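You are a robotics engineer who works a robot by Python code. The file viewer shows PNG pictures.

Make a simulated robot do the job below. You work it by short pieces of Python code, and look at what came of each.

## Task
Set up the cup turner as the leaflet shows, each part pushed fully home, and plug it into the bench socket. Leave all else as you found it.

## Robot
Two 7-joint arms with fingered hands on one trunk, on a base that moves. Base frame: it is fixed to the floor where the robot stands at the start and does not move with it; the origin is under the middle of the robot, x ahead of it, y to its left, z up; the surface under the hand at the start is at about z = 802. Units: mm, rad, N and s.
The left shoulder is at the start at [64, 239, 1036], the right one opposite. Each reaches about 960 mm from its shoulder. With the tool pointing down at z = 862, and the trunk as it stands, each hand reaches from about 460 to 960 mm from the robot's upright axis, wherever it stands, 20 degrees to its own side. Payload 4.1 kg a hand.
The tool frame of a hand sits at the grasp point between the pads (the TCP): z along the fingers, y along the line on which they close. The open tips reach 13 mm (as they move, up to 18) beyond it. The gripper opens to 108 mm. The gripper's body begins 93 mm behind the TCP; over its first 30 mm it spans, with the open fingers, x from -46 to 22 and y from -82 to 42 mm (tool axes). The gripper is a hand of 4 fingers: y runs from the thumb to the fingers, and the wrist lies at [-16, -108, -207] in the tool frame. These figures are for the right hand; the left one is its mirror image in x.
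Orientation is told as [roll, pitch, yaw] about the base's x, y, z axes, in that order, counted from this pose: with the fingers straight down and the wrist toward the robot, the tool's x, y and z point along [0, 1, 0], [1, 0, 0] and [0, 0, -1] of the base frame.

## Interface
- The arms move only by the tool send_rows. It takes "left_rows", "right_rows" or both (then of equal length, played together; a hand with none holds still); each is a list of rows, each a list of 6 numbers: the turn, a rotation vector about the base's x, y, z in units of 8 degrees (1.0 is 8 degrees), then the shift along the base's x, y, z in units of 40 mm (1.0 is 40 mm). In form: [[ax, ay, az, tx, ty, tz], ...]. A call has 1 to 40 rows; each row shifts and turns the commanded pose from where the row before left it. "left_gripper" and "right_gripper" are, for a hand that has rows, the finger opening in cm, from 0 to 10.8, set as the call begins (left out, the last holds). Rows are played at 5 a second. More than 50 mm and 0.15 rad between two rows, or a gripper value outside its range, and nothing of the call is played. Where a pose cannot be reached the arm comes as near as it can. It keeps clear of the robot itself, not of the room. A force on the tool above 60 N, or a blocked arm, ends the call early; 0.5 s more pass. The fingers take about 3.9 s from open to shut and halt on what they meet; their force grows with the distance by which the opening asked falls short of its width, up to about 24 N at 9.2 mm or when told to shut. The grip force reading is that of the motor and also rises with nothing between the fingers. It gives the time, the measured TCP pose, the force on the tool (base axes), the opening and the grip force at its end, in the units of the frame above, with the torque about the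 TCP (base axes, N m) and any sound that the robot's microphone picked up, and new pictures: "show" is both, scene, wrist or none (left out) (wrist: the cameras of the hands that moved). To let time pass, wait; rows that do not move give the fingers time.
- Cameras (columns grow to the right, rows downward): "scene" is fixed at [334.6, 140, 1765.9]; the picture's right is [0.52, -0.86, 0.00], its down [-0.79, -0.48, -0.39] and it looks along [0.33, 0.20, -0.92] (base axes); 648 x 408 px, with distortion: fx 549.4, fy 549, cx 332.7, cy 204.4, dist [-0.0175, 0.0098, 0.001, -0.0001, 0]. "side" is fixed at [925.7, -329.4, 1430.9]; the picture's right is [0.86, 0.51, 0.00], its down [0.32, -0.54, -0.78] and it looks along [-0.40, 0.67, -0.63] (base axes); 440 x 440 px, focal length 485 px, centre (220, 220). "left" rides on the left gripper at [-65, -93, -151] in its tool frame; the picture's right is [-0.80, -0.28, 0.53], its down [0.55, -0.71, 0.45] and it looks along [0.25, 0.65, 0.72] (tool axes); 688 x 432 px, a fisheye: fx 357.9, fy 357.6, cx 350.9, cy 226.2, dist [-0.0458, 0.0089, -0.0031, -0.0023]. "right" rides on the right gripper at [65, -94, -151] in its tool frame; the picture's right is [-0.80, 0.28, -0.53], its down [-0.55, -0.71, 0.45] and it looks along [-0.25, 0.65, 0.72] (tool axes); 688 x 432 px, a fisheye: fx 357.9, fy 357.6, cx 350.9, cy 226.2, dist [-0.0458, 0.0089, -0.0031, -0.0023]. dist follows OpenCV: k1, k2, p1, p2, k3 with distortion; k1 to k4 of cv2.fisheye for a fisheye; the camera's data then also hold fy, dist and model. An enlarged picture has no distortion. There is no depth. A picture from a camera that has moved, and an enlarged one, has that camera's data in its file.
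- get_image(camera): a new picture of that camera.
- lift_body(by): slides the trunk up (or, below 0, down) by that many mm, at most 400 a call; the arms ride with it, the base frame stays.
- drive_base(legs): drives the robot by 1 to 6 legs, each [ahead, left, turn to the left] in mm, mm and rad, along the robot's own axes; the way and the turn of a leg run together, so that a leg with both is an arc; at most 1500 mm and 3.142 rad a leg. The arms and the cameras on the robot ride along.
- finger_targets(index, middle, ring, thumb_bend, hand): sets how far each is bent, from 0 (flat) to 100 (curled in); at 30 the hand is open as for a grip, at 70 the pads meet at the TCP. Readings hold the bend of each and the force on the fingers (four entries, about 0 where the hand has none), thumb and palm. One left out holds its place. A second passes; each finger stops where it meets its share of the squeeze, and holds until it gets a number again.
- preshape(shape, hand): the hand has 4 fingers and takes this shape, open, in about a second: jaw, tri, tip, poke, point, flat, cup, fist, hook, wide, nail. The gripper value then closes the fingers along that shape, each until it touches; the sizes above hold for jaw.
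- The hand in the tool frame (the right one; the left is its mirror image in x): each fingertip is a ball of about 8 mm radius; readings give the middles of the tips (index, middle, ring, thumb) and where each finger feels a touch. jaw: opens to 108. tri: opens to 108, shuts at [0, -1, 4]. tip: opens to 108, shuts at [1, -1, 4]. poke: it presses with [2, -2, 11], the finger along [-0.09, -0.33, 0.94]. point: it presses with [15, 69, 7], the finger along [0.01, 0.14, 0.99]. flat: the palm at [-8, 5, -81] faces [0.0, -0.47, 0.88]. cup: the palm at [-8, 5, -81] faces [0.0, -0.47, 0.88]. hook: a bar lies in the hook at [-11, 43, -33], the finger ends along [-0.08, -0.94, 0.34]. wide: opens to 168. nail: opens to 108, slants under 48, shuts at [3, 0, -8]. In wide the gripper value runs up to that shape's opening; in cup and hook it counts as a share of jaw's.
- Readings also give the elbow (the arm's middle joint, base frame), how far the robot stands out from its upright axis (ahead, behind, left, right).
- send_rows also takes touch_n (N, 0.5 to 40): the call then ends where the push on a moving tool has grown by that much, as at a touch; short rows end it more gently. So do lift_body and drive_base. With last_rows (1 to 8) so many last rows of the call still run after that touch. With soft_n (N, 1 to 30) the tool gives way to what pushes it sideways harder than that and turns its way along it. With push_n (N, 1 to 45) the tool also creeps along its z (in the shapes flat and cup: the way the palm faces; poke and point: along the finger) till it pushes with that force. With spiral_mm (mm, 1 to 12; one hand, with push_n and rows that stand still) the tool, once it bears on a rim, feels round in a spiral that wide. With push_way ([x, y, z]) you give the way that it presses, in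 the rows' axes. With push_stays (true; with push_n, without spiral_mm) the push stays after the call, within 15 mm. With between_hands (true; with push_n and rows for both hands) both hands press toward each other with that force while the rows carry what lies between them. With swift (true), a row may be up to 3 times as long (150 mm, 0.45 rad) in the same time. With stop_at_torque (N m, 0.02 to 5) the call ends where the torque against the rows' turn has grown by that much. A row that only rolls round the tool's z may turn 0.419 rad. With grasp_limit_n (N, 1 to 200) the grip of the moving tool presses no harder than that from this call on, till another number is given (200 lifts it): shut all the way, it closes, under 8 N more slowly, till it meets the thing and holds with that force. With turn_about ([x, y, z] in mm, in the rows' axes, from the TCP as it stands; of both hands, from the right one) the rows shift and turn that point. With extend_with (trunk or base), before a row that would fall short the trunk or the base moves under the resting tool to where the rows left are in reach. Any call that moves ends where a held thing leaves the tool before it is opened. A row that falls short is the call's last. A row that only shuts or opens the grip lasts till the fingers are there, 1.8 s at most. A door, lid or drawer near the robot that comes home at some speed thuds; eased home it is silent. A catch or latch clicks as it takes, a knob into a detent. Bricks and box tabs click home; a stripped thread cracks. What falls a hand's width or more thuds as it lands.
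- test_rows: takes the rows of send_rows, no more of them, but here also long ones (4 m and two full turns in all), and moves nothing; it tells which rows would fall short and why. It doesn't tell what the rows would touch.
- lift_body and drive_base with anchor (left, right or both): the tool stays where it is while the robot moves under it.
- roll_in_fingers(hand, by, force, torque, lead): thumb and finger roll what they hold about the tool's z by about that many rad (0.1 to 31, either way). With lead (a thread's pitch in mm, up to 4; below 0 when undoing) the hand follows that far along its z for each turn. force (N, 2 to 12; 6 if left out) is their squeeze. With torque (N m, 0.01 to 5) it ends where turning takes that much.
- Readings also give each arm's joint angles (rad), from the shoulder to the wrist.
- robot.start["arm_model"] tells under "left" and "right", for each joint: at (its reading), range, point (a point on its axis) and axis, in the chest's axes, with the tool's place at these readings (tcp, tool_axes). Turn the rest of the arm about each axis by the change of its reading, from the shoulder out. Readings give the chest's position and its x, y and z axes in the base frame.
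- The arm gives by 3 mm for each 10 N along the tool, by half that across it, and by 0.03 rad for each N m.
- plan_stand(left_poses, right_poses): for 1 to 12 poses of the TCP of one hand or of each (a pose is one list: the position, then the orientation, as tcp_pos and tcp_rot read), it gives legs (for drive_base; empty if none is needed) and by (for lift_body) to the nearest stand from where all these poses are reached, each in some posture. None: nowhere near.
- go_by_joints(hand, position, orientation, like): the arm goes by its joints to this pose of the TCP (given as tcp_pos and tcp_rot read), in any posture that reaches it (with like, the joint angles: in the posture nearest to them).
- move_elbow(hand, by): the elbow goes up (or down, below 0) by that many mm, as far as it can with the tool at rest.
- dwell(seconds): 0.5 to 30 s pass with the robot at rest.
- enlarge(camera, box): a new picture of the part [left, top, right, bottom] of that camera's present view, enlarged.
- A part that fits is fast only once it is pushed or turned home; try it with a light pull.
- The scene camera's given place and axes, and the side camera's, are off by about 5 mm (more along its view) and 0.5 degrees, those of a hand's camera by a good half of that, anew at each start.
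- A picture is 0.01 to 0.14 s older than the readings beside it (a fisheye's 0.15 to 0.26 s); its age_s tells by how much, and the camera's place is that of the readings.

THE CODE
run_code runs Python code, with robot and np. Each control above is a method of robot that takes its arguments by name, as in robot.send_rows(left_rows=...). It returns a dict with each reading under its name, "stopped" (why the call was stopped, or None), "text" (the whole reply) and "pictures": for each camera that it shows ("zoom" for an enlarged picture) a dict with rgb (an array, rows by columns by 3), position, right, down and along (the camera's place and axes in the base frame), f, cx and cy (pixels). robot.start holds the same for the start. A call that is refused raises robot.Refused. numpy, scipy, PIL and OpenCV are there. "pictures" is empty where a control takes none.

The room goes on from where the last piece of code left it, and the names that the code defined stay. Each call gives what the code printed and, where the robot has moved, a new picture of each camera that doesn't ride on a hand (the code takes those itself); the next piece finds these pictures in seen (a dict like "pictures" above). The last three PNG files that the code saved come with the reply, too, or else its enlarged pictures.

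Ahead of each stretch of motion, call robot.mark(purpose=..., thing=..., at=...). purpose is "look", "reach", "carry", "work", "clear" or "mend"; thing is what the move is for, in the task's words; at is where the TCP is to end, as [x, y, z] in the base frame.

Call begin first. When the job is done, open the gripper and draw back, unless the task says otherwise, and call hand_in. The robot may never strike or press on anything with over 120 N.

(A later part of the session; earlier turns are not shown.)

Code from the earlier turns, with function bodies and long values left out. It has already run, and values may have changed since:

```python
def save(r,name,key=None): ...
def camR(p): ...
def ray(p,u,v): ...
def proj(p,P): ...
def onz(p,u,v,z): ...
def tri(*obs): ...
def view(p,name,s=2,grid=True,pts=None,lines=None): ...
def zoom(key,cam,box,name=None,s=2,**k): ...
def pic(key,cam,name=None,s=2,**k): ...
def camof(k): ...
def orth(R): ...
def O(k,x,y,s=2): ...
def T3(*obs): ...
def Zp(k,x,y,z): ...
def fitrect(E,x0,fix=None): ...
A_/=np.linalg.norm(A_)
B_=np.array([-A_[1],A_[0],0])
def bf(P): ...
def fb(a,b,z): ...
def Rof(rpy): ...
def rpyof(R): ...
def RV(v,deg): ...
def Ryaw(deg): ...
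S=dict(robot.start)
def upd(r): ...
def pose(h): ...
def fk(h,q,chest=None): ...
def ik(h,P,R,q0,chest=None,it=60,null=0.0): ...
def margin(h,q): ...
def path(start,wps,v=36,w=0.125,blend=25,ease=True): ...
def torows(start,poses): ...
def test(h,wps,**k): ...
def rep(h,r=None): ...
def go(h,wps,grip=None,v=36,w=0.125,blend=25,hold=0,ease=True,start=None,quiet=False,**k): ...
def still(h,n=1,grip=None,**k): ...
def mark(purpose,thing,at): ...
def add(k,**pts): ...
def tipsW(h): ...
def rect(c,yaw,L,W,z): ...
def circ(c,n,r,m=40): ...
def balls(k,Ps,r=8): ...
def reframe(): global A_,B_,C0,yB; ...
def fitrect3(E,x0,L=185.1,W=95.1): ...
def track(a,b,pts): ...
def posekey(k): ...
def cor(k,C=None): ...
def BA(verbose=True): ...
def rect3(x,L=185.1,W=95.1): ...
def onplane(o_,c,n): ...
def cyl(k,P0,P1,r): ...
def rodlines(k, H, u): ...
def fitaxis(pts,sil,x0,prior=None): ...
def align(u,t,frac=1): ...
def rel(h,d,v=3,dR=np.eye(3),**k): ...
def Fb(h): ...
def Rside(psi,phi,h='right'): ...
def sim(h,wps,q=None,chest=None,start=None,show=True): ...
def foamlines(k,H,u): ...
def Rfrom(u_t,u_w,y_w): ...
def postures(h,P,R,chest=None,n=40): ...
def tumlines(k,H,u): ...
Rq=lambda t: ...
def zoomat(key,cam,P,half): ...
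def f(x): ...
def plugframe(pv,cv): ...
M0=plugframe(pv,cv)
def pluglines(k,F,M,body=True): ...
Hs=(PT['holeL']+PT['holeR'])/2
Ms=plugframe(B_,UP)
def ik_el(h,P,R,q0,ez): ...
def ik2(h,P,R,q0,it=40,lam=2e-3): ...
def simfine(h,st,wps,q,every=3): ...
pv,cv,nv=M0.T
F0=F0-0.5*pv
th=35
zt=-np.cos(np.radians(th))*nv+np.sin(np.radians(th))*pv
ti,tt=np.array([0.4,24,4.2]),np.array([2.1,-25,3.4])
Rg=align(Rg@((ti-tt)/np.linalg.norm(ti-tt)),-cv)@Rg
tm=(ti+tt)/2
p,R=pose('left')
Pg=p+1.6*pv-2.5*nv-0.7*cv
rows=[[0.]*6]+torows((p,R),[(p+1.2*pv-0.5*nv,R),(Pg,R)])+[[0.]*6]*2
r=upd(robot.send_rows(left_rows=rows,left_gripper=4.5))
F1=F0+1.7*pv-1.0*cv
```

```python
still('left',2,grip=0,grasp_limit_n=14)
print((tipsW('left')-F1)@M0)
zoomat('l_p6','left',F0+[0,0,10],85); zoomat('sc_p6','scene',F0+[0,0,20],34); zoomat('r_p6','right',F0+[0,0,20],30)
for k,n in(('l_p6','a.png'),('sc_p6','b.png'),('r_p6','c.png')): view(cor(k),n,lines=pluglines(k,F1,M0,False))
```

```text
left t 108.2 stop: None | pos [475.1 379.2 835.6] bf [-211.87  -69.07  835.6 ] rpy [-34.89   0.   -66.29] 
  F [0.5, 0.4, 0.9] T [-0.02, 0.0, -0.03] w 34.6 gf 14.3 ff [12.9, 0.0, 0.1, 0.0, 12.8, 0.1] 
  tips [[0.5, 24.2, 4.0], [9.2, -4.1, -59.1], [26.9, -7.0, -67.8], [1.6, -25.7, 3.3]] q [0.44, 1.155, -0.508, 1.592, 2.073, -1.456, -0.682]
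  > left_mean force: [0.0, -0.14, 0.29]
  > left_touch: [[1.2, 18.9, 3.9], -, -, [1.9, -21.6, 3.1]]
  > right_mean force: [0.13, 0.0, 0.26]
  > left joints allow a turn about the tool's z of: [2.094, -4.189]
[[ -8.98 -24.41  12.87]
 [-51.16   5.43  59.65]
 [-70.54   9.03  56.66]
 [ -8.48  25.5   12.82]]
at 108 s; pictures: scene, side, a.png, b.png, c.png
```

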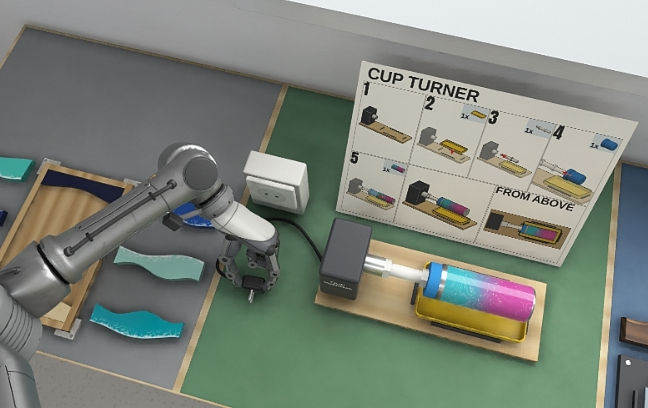

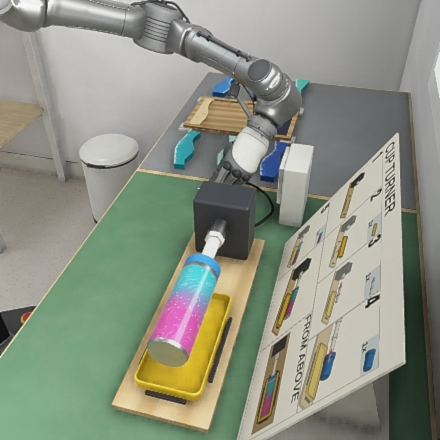

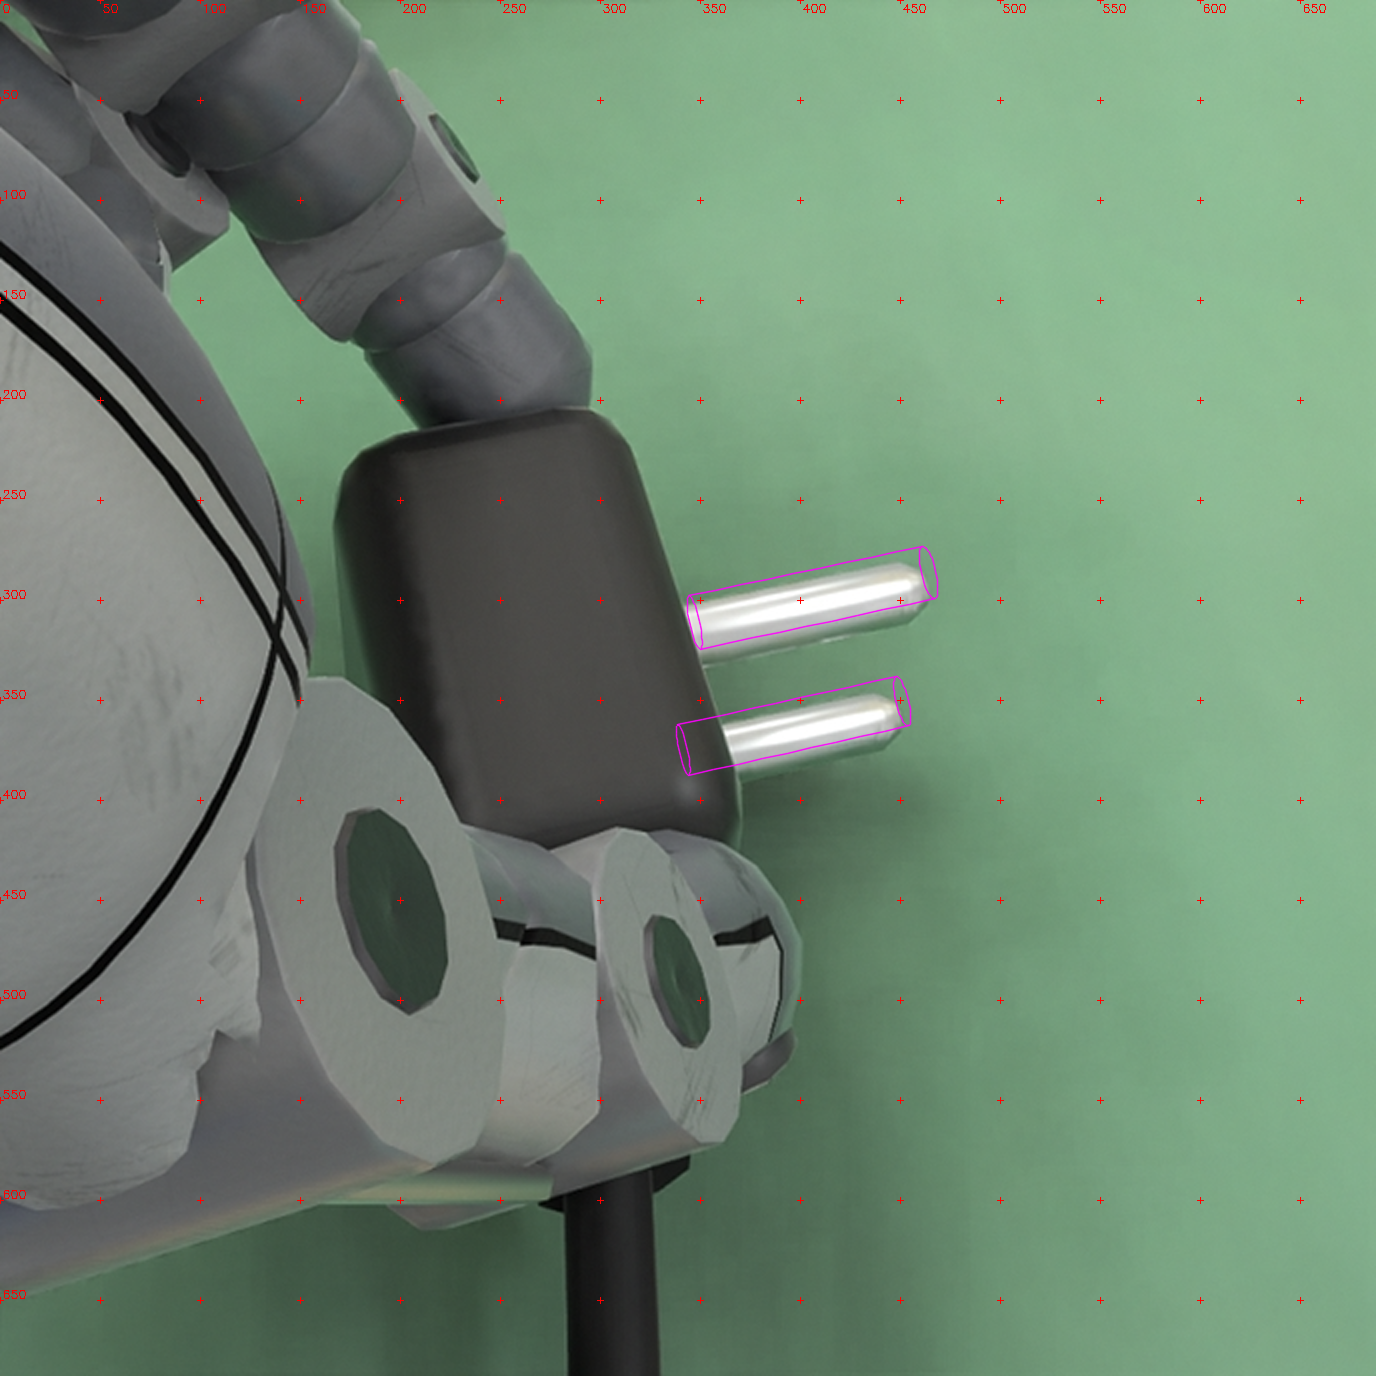

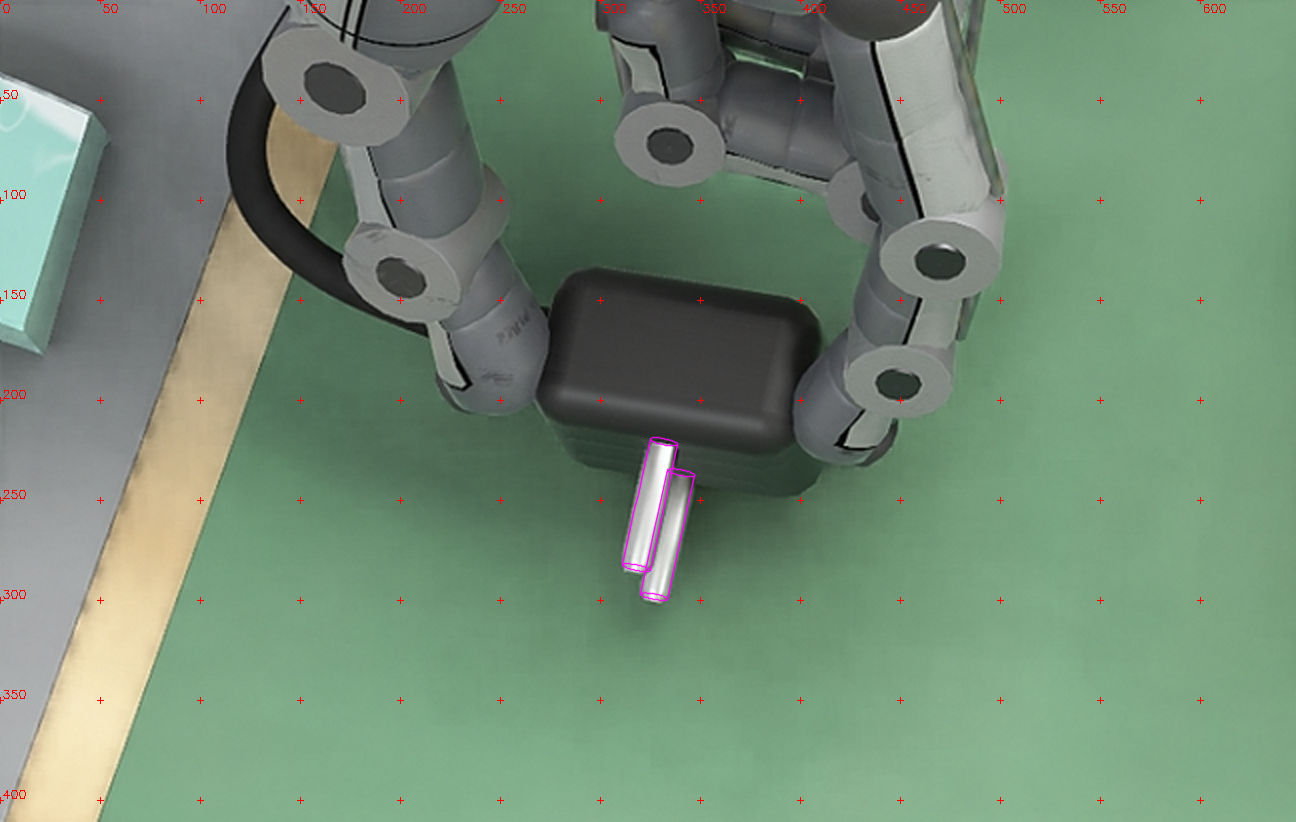

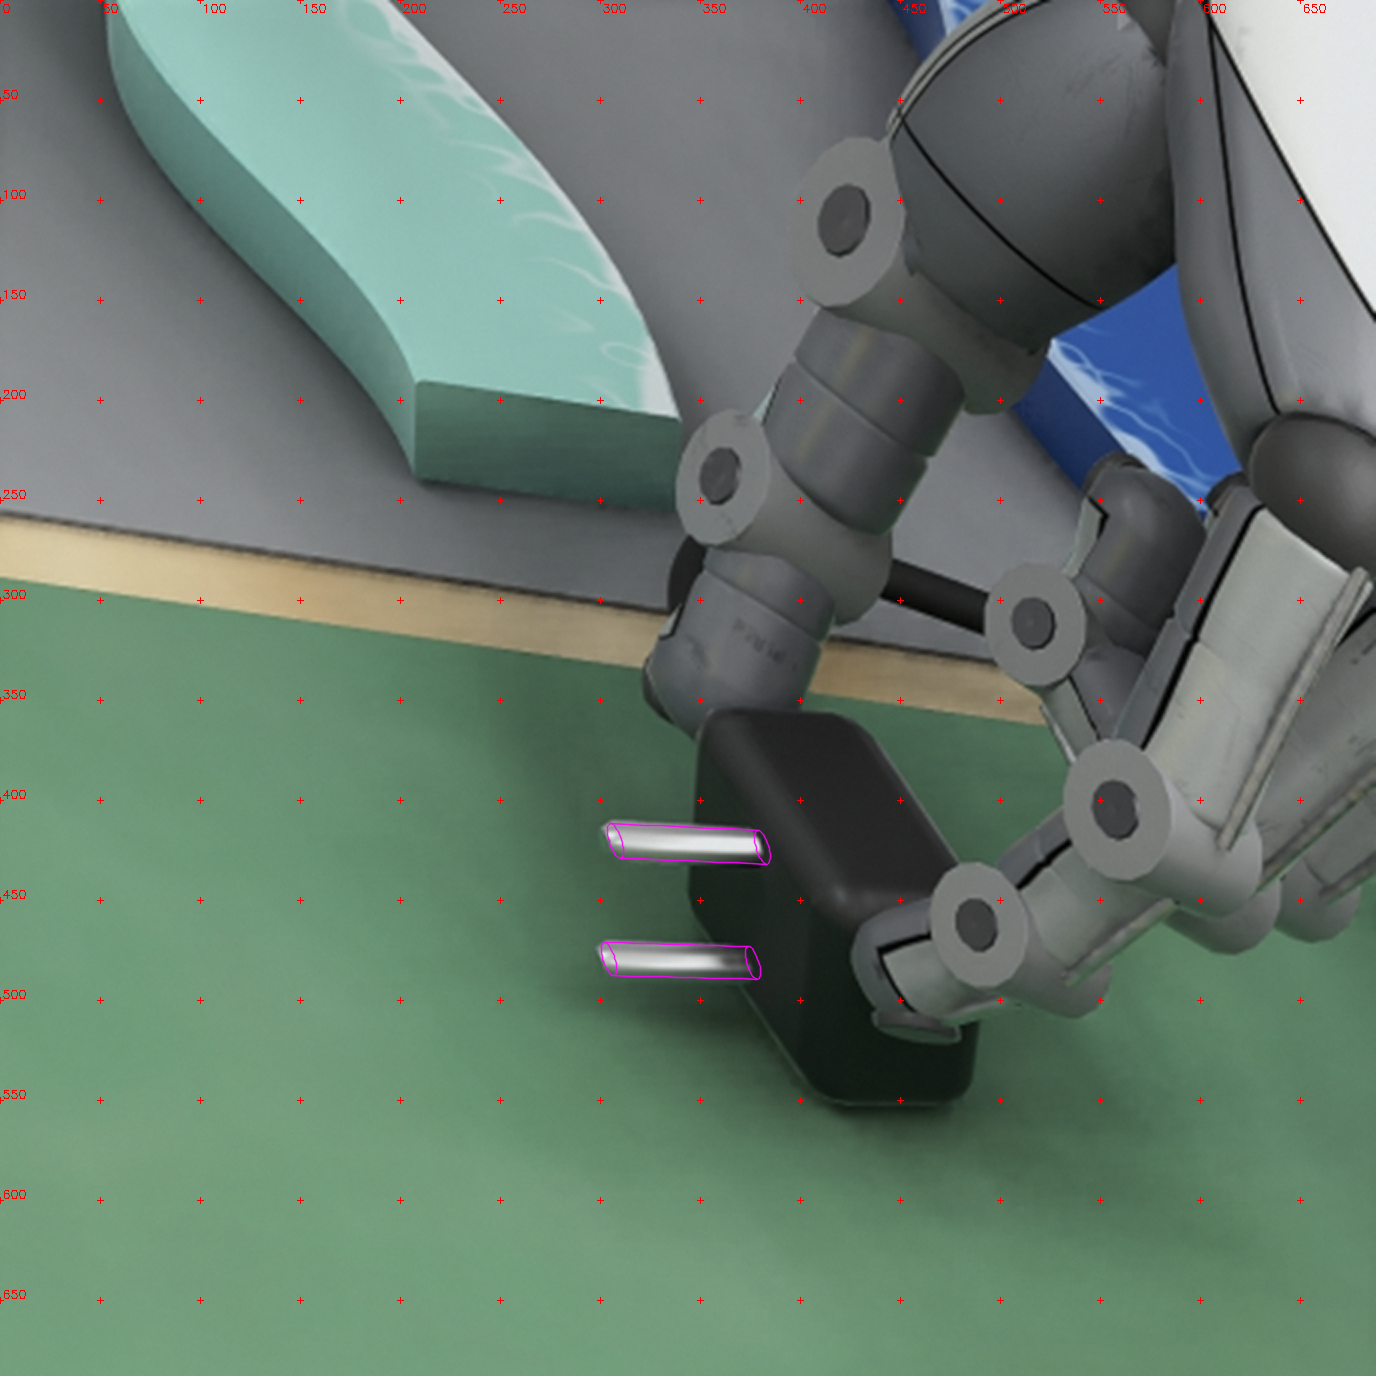

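```python
p,R=pose('left'); F1=F1+0.3*pv+0.3*cv
Ft,Mt=R.T@(F1-p),R.T@M0
Rs=Ms@Mt.T; Ps=Hs-Rs@Ft
lift=(p+[0,0,55],R)
qA=simfine('left',(p,R),[lift],np.array(S['left_joint angles']),0)
Pend=Ps-80*B_
best=None
for ez in (1130,1170,1200,1230):
    qB,e=ik_el('left',Pend,Rs,[0.1,1.55,-0.9,1.9,0,0.4,-2.1],ez); print(ez,qB,e)
    W=[(lift[0]+(Pend-lift[0])*t+[0,0,20*np.sin(np.pi*t)],fk('left',qA+(qB-qA)*t)[1]) for t in np.linspace(0,1,9)[1:]]
    W[-1]=(Pend,Rs)
    simfine('left',lift,W+[(Ps,Rs)],qA,every=6)
    if ez==1200: WP=W
test('left',[lift]+WP+[(Ps,Rs)])
for P,Rr in WP:
    M=Rr@Mt; print(bf(P).round(),'cord',np.array([M[:,1]@A_,M[:,1]@B_,M[2,1]]),'pins',np.array([M[:,0]@A_,M[:,0]@B_,M[2,0]]),'knuckle',bf(P+Rr@[30,50,-80]).round(),'cam',bf(P+Rr@[-65,-94,-151]).round(),'wrist',bf(P+Rr@[16,-108,-207]).round())
```

```text
end [ 0.47  1.22 -0.47  1.65  2.14 -1.49 -0.61] 0.0 len 0.15
1130 [-0.21  1.4  -0.41  1.79 -0.78  0.39 -1.34] 1.2292244101664454e-10
   0 [ 0.46  1.24 -0.46  1.7   2.11 -1.44 -0.6 ] 0.0 0.05 [-482. -268. 1108.]
   6 [ 0.32  1.46 -0.49  2.23  1.44 -1.03 -0.25] 0.0 0.15 [-522. -313. 1168.]
   12 [ 0.19  1.39 -0.63  2.46  0.5  -1.14 -0.11] 0.0 0.14 [-524. -332. 1127.]
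   18 [ 0.05  1.33 -0.8   2.4  -0.21 -1.04 -0.37] 0.0 0.1 [-529. -365. 1096.]
   24 [-0.1   1.41 -0.78  2.17 -0.77 -0.62 -0.46] 0.0 0.1 [-546. -393. 1124.]
   29 [-0.36  1.18 -0.18  1.92 -1.41  0.16 -0.4 ] 0.0 0.34 [-541. -465. 1063.]
   30 [-0.37  1.11 -0.1   1.88 -1.34  0.3  -0.6 ] 0.0 0.2 [-532. -475. 1042.]
   36 [-0.15  1.14 -0.12  1.64 -1.24  0.72 -1.04] 0.0 0.06 [-522. -412. 1041.]
  end [-0.    1.11 -0.18  1.5  -1.23  0.78 -1.07] 0.0 len 6.44
1170 [-0.11  1.53 -0.64  1.88 -0.31  0.24 -1.74] 9.012365221446478e-10
   0 [ 0.46  1.24 -0.46  1.7   2.11 -1.45 -0.6 ] 0.0 0.05 [-481. -268. 1108.]
   6 [ 0.34  1.44 -0.49  2.21  1.49 -1.08 -0.38] 0.0 0.13 [-518. -307. 1163.]
   12 [ 0.24  1.42 -0.62  2.45  0.7  -1.12 -0.37] 0.0 0.12 [-524. -324. 1143.]
   18 [ 0.08  1.4  -0.76  2.44  0.07 -0.99 -0.68] 0.0 0.09 [-534. -357. 1125.]
   24 [-0.1   1.49 -0.74  2.23 -0.41 -0.53 -0.91] 0.0 0.09 [-550. -389. 1153.]
   30 [-0.25  1.42 -0.43  1.91 -0.77  0.15 -1.14] 0.0 0.12 [-555. -415. 1138.]
   36 [ 0.06  1.33 -0.53  1.57 -0.82  0.52 -1.28] 0.0 0.07 [-529. -356. 1104.]
  end [ 0.09  1.33 -0.54  1.55 -0.82  0.53 -1.28] 0.0 len 5.14
1200 [ 0.01  1.61 -0.84  2.01  0.3   0.13 -2.3 ] 5.519293258930867e-15
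   0 [ 0.46  1.24 -0.46  1.69  2.11 -1.45 -0.61] 0.0 0.04 [-481. -267. 1107.]
   6 [ 0.33  1.42 -0.44  2.16  1.62 -1.12 -0.62] 0.0 0.1 [-517. -306. 1156.]
   12 [ 0.21  1.46 -0.51  2.4   1.01 -1.03 -0.76] 0.0 0.1 [-530. -330. 1160.]
   18 [ 0.02  1.48 -0.58  2.44  0.48 -0.84 -1.12] 0.0 0.08 [-543. -365. 1157.]
   24 [-0.16  1.54 -0.6   2.27  0.12 -0.4  -1.52] 0.0 0.09 [-554. -393. 1176.]
   30 [-0.09  1.56 -0.71  1.94 -0.1   0.17 -1.91] 0.0 0.09 [-551. -382. 1182.]
  end [ 0.33  1.51 -1.04  1.69 -0.16  0.32 -1.79] 0.0 len 4.46
1230 [ 0.21  1.68 -1.    2.15  1.21  0.05 -3.13] 3.591317044184963e-14
   0 [ 0.46  1.23 -0.46  1.68  2.12 -1.47 -0.64] 0.001 0.03 [-479. -266. 1105.]
   6 [ 0.3   1.36 -0.33  2.02  1.87 -1.21 -0.97] 0.0 0.06 [-514. -308. 1135.]
   12 [ 0.11  1.44 -0.26  2.25  1.57 -1.   -1.35] 0.0 0.07 [-535. -345. 1154.]
   18 [-0.12  1.47 -0.22  2.34  1.26 -0.77 -1.84] 0.0 0.09 [-549. -383. 1160.]
   24 [-0.25  1.5  -0.28  2.28  1.11 -0.47 -2.49] 0.0 0.12 [-556. -404. 1168.]
   30 [ 0.31  1.67 -1.12  2.09  0.98  0.09 -2.91] 0.001 0.23 [-538. -343. 1227.]
  end [ 0.8   1.6  -1.63  1.87  0.74  0.23 -2.58] 0.001 len 5.11
every row is in reach
left fingertips at the last pose, as now bent (base frame): [[599.0, 433.0, 864.0], [546.0, 467.0, 894.0], [529.0, 458.0, 898.0], [600.0, 433.0, 914.0]]
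[-215.  -62.  898.] cord [-0.99 -0.07  0.08] pins [ 0.04 -0.94 -0.33] knuckle [-166.   -7.  964.] cam [-295.  -93. 1067.] wrist [-316.   -2. 1100.]
[-217.  -55.  904.] cord [-0.98  0.02  0.2 ] pins [-0.14 -0.78 -0.61] knuckle [-154.  -30.  976.] cam [-283. -131. 1065.] wrist [-286.  -54. 1128.]
[-220.  -49.  908.] cord [-0.92  0.13  0.37] pins [-0.39 -0.51 -0.77] knuckle [-144.  -60.  971.] cam [-282. -158. 1050.] wrist [-260. -105. 1132.]
[-223.  -42.  910.] cord [-0.79  0.24  0.57] pins [-0.61 -0.14 -0.78] knuckle [-147.  -89.  951.] cam [-296. -170. 1029.] wrist [-250. -151. 1115.]
[-226.  -35.  908.] cord [-0.59  0.29  0.76] pins [-0.71  0.26 -0.65] knuckle [-165. -112.  922.] cam [-322. -163. 1008.] wrist [-262. -183. 1085.]
[-228.  -28.  903.] cord [-0.35  0.27  0.9 ] pins [-0.64  0.63 -0.44] knuckle [-199. -122.  890.] cam [-353. -139.  993.] wrist [-296. -196. 1052.]
[-231.  -21.  897.] cord [-0.13  0.16  0.98] pins [-0.38  0.9  -0.2 ] knuckle [-241. -113.  862.] cam [-380.  -97.  986.] wrist [-344. -183. 1023.]
[-234.  -14.  889.] cord [0. 0. 1.] pins [-0.  1.  0.] knuckle [-282.  -86.  841.] cam [-395.  -44.  984.] wrist [-394. -142. 1001.]
at 108 s; pictures: scene, side
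```

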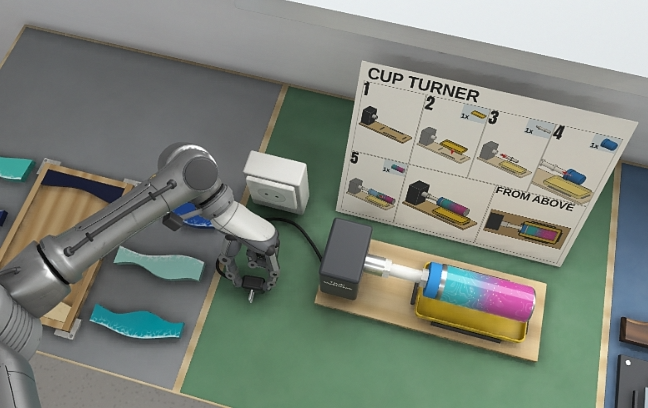

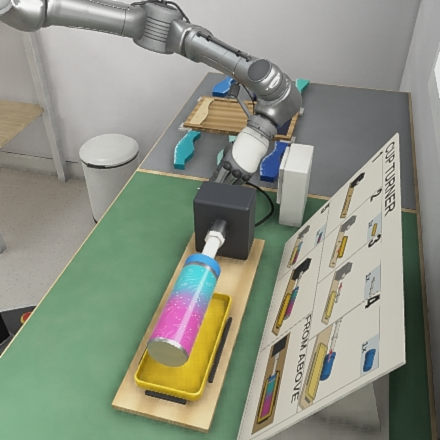

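```python
qB,e=ik_el('left',Pend,Rs,[0.1,1.55,-0.9,1.9,0,0.4,-2.1],1182)
WP=[(lift[0]+(Pend-lift[0])*t+[0,0,20*np.sin(np.pi*t)]+15*np.sin(np.pi*t)*B_,fk('left',qA+(qB-qA)*t)[1]) for t in np.linspace(0,1,9)[1:]]; WP[-1]=(Pend,Rs)
test('left',[lift]+WP+[(Ps,Rs)])
mark('carry','plug',Ps-30*B_)
go('left',[lift]+WP[:4],grip=0,grasp_limit_n=20,v=16,w=.11,blend=8); print(bf(S['left_elbow']))
def plugpics(tag,body=False,hl=110,hs=60,hr=45):
    p,R=pose('left'); F,M=p+R@Ft,R@Mt
    zoomat('l_'+tag,'left',F,hl); zoomat('sc_'+tag,'scene',F,hs); zoomat('r_'+tag,'right',F,hr)
    for k,n in(('l_','a.png'),('sc_','b.png'),('r_','c.png')): view(cor(k+tag),n,lines=pluglines(k+tag,F,M,body))
plugpics('p7')
```

```text
every row is in reach
left fingertips at the last pose, as now bent (base frame): [[599.0, 432.0, 864.0], [547.0, 467.0, 894.0], [529.0, 458.0, 898.0], [600.0, 433.0, 914.0]]
left t 112.7 stop: None | pos [512.3 401.5 910. ] bf [-223.31  -27.24  910.  ] rpy [ 44.18  34.61 -78.5 ] 
  F [0.9, 0.3, -0.9] T [0.01, 0.04, 0.02] w 31.9 gf 19.9 ff [18.7, 0.0, 0.1, 0.0, 20.0, 0.1] 
  tips [[0.3, 22.9, 4.0], [9.1, -2.3, -64.1], [27.4, -3.7, -70.9], [1.6, -25.7, 3.3]] q [0.215, 1.419, -0.651, 2.438, 0.569, -1.072, -0.616]
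  > left_touch: [[-0.5, 18.6, 3.9], -, -, [2.1, -20.5, 4.6]]
  > left joints allow a turn about the tool's z of: [2.967, -1.92]
[-526.39 -331.9  1136.5 ]
at 113 s; pictures: scene, side, a.png, b.png, c.png
```

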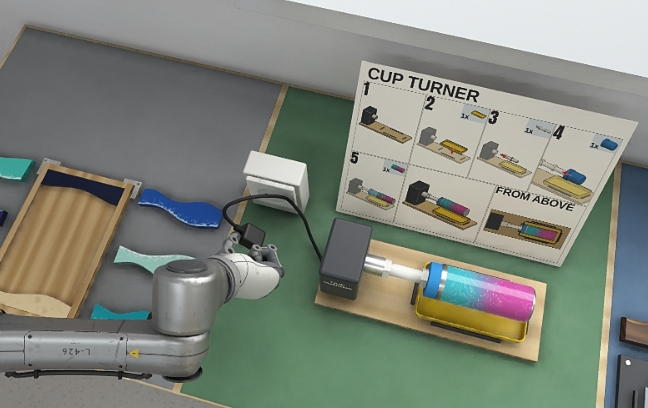

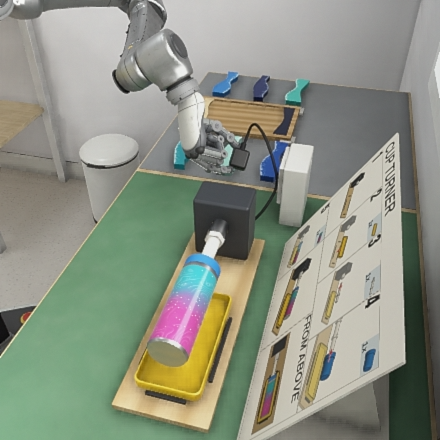

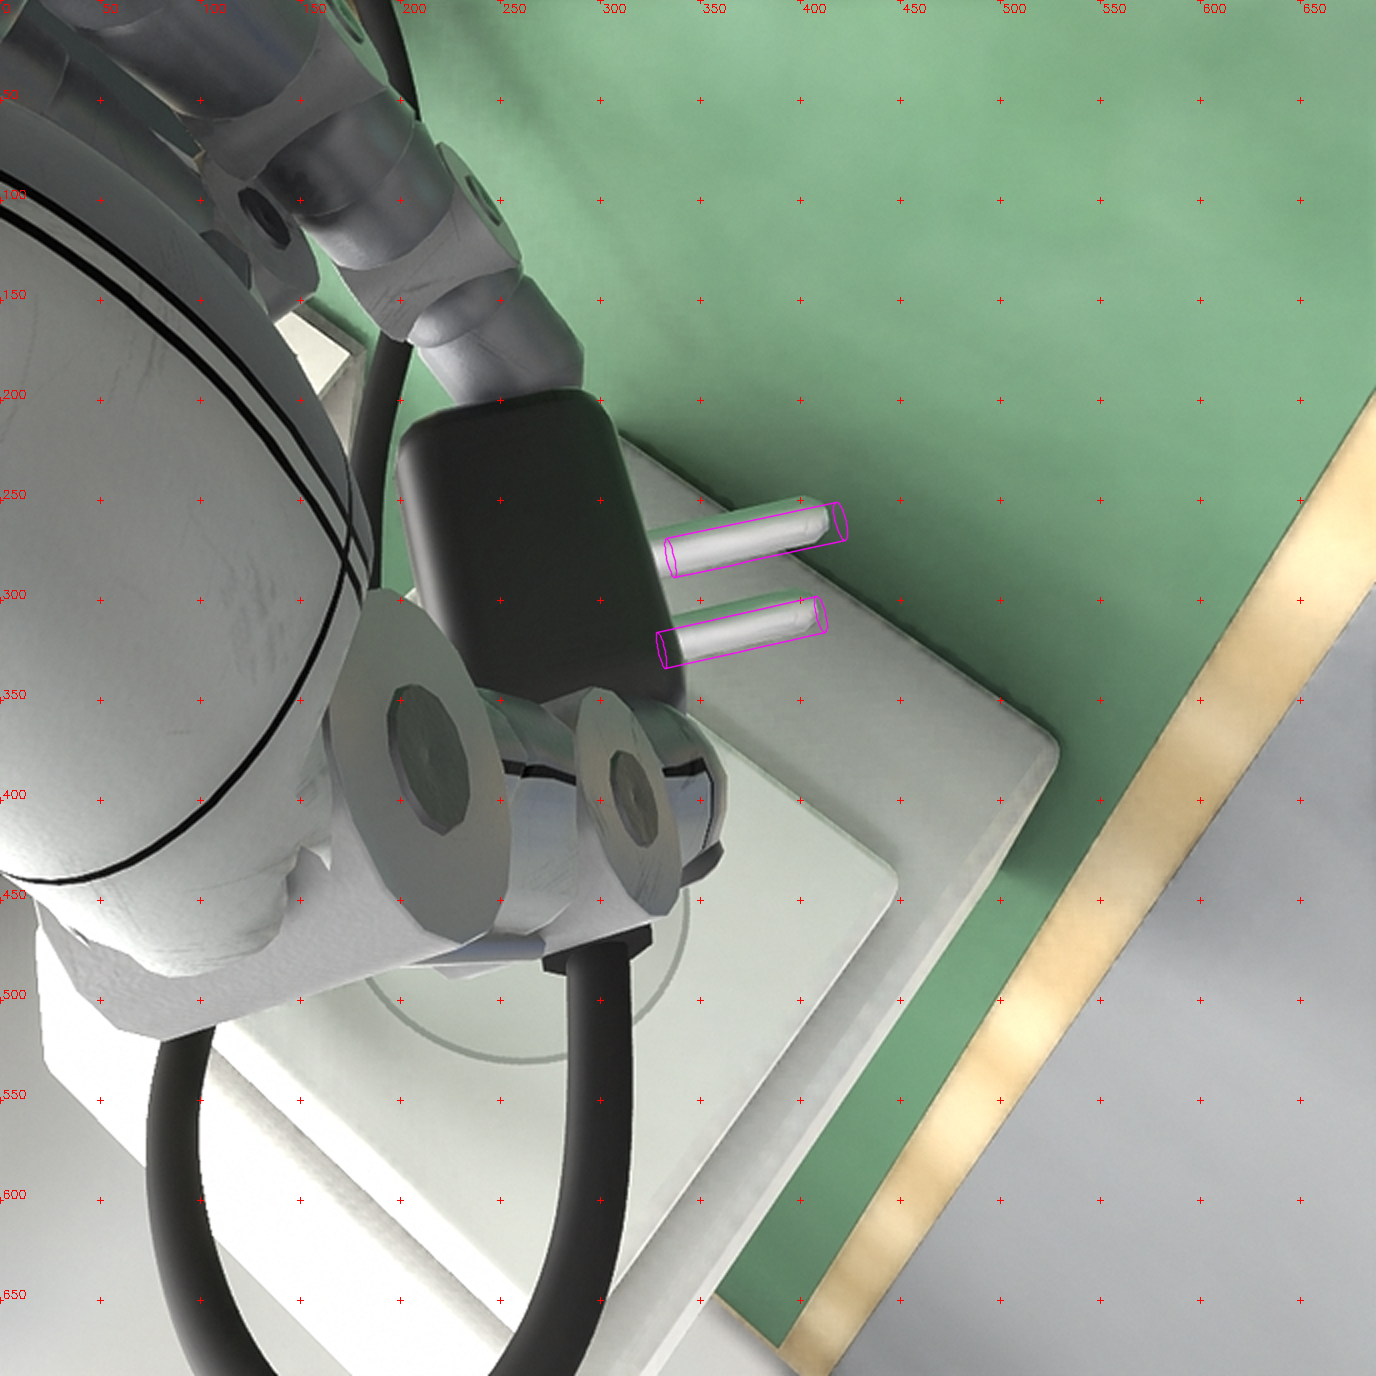

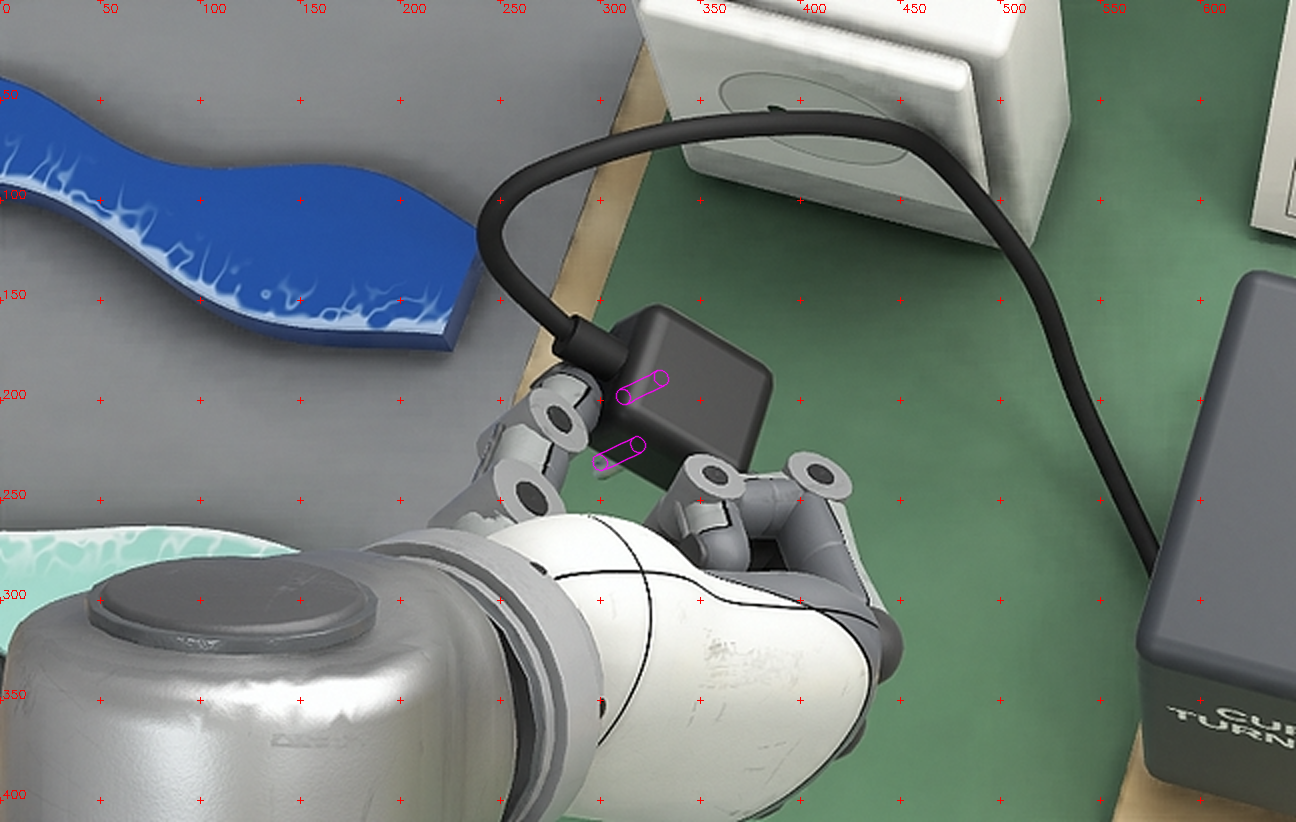

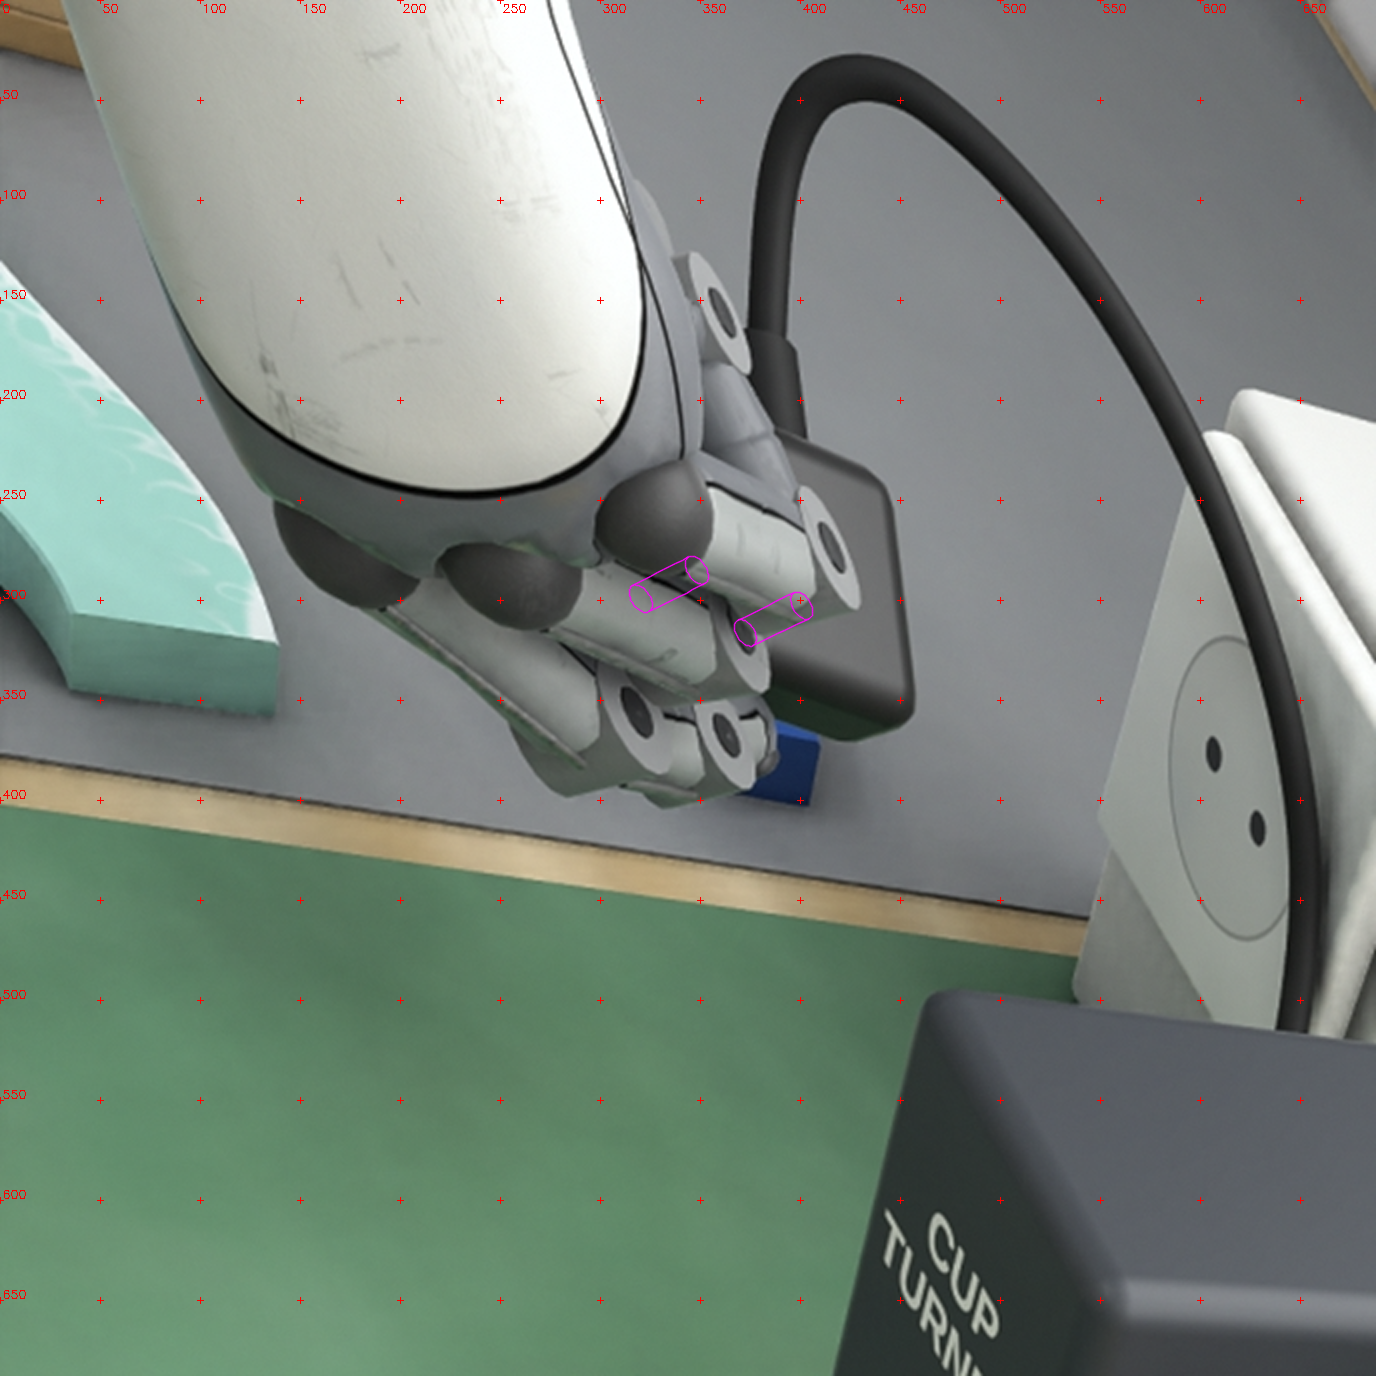

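```python
add('r_p7',holeL=(1213,753),holeR=(1258,828))
go('left',WP[4:]+[(Ps-55*B_,Rs)],v=14,w=.10,blend=8); print(bf(S['left_elbow']))
plugpics('p8',hs=55,hr=45)
```

```text
left t 117.6 stop: None | pos [546.5 420.6 887.8] bf [-232.48   10.84  887.8 ] rpy [  55.63   88.01 -163.75] 
  F [-0.4, 0.4, -0.3] T [-0.03, 0.01, 0.01] w 32.7 gf 20.4 ff [19.6, 0.1, 0.0, 0.0, 19.8, 0.0] 
  tips [[-1.2, 24.1, 3.1], [9.1, -2.3, -64.1], [27.4, -3.7, -70.9], [1.6, -25.7, 3.3]] q [-0.058, 1.468, -0.599, 1.775, -0.564, 0.33, -1.491]
  > left_touch: [[-0.4, 19.0, 4.2], -, -, [1.5, -21.3, 2.7]]
  > left joints allow a turn about the tool's z of: [3.84, -6.283]
[-549.   -381.85 1146.6 ]
at 118 s; pictures: scene, side, a.png, b.png, c.png
```

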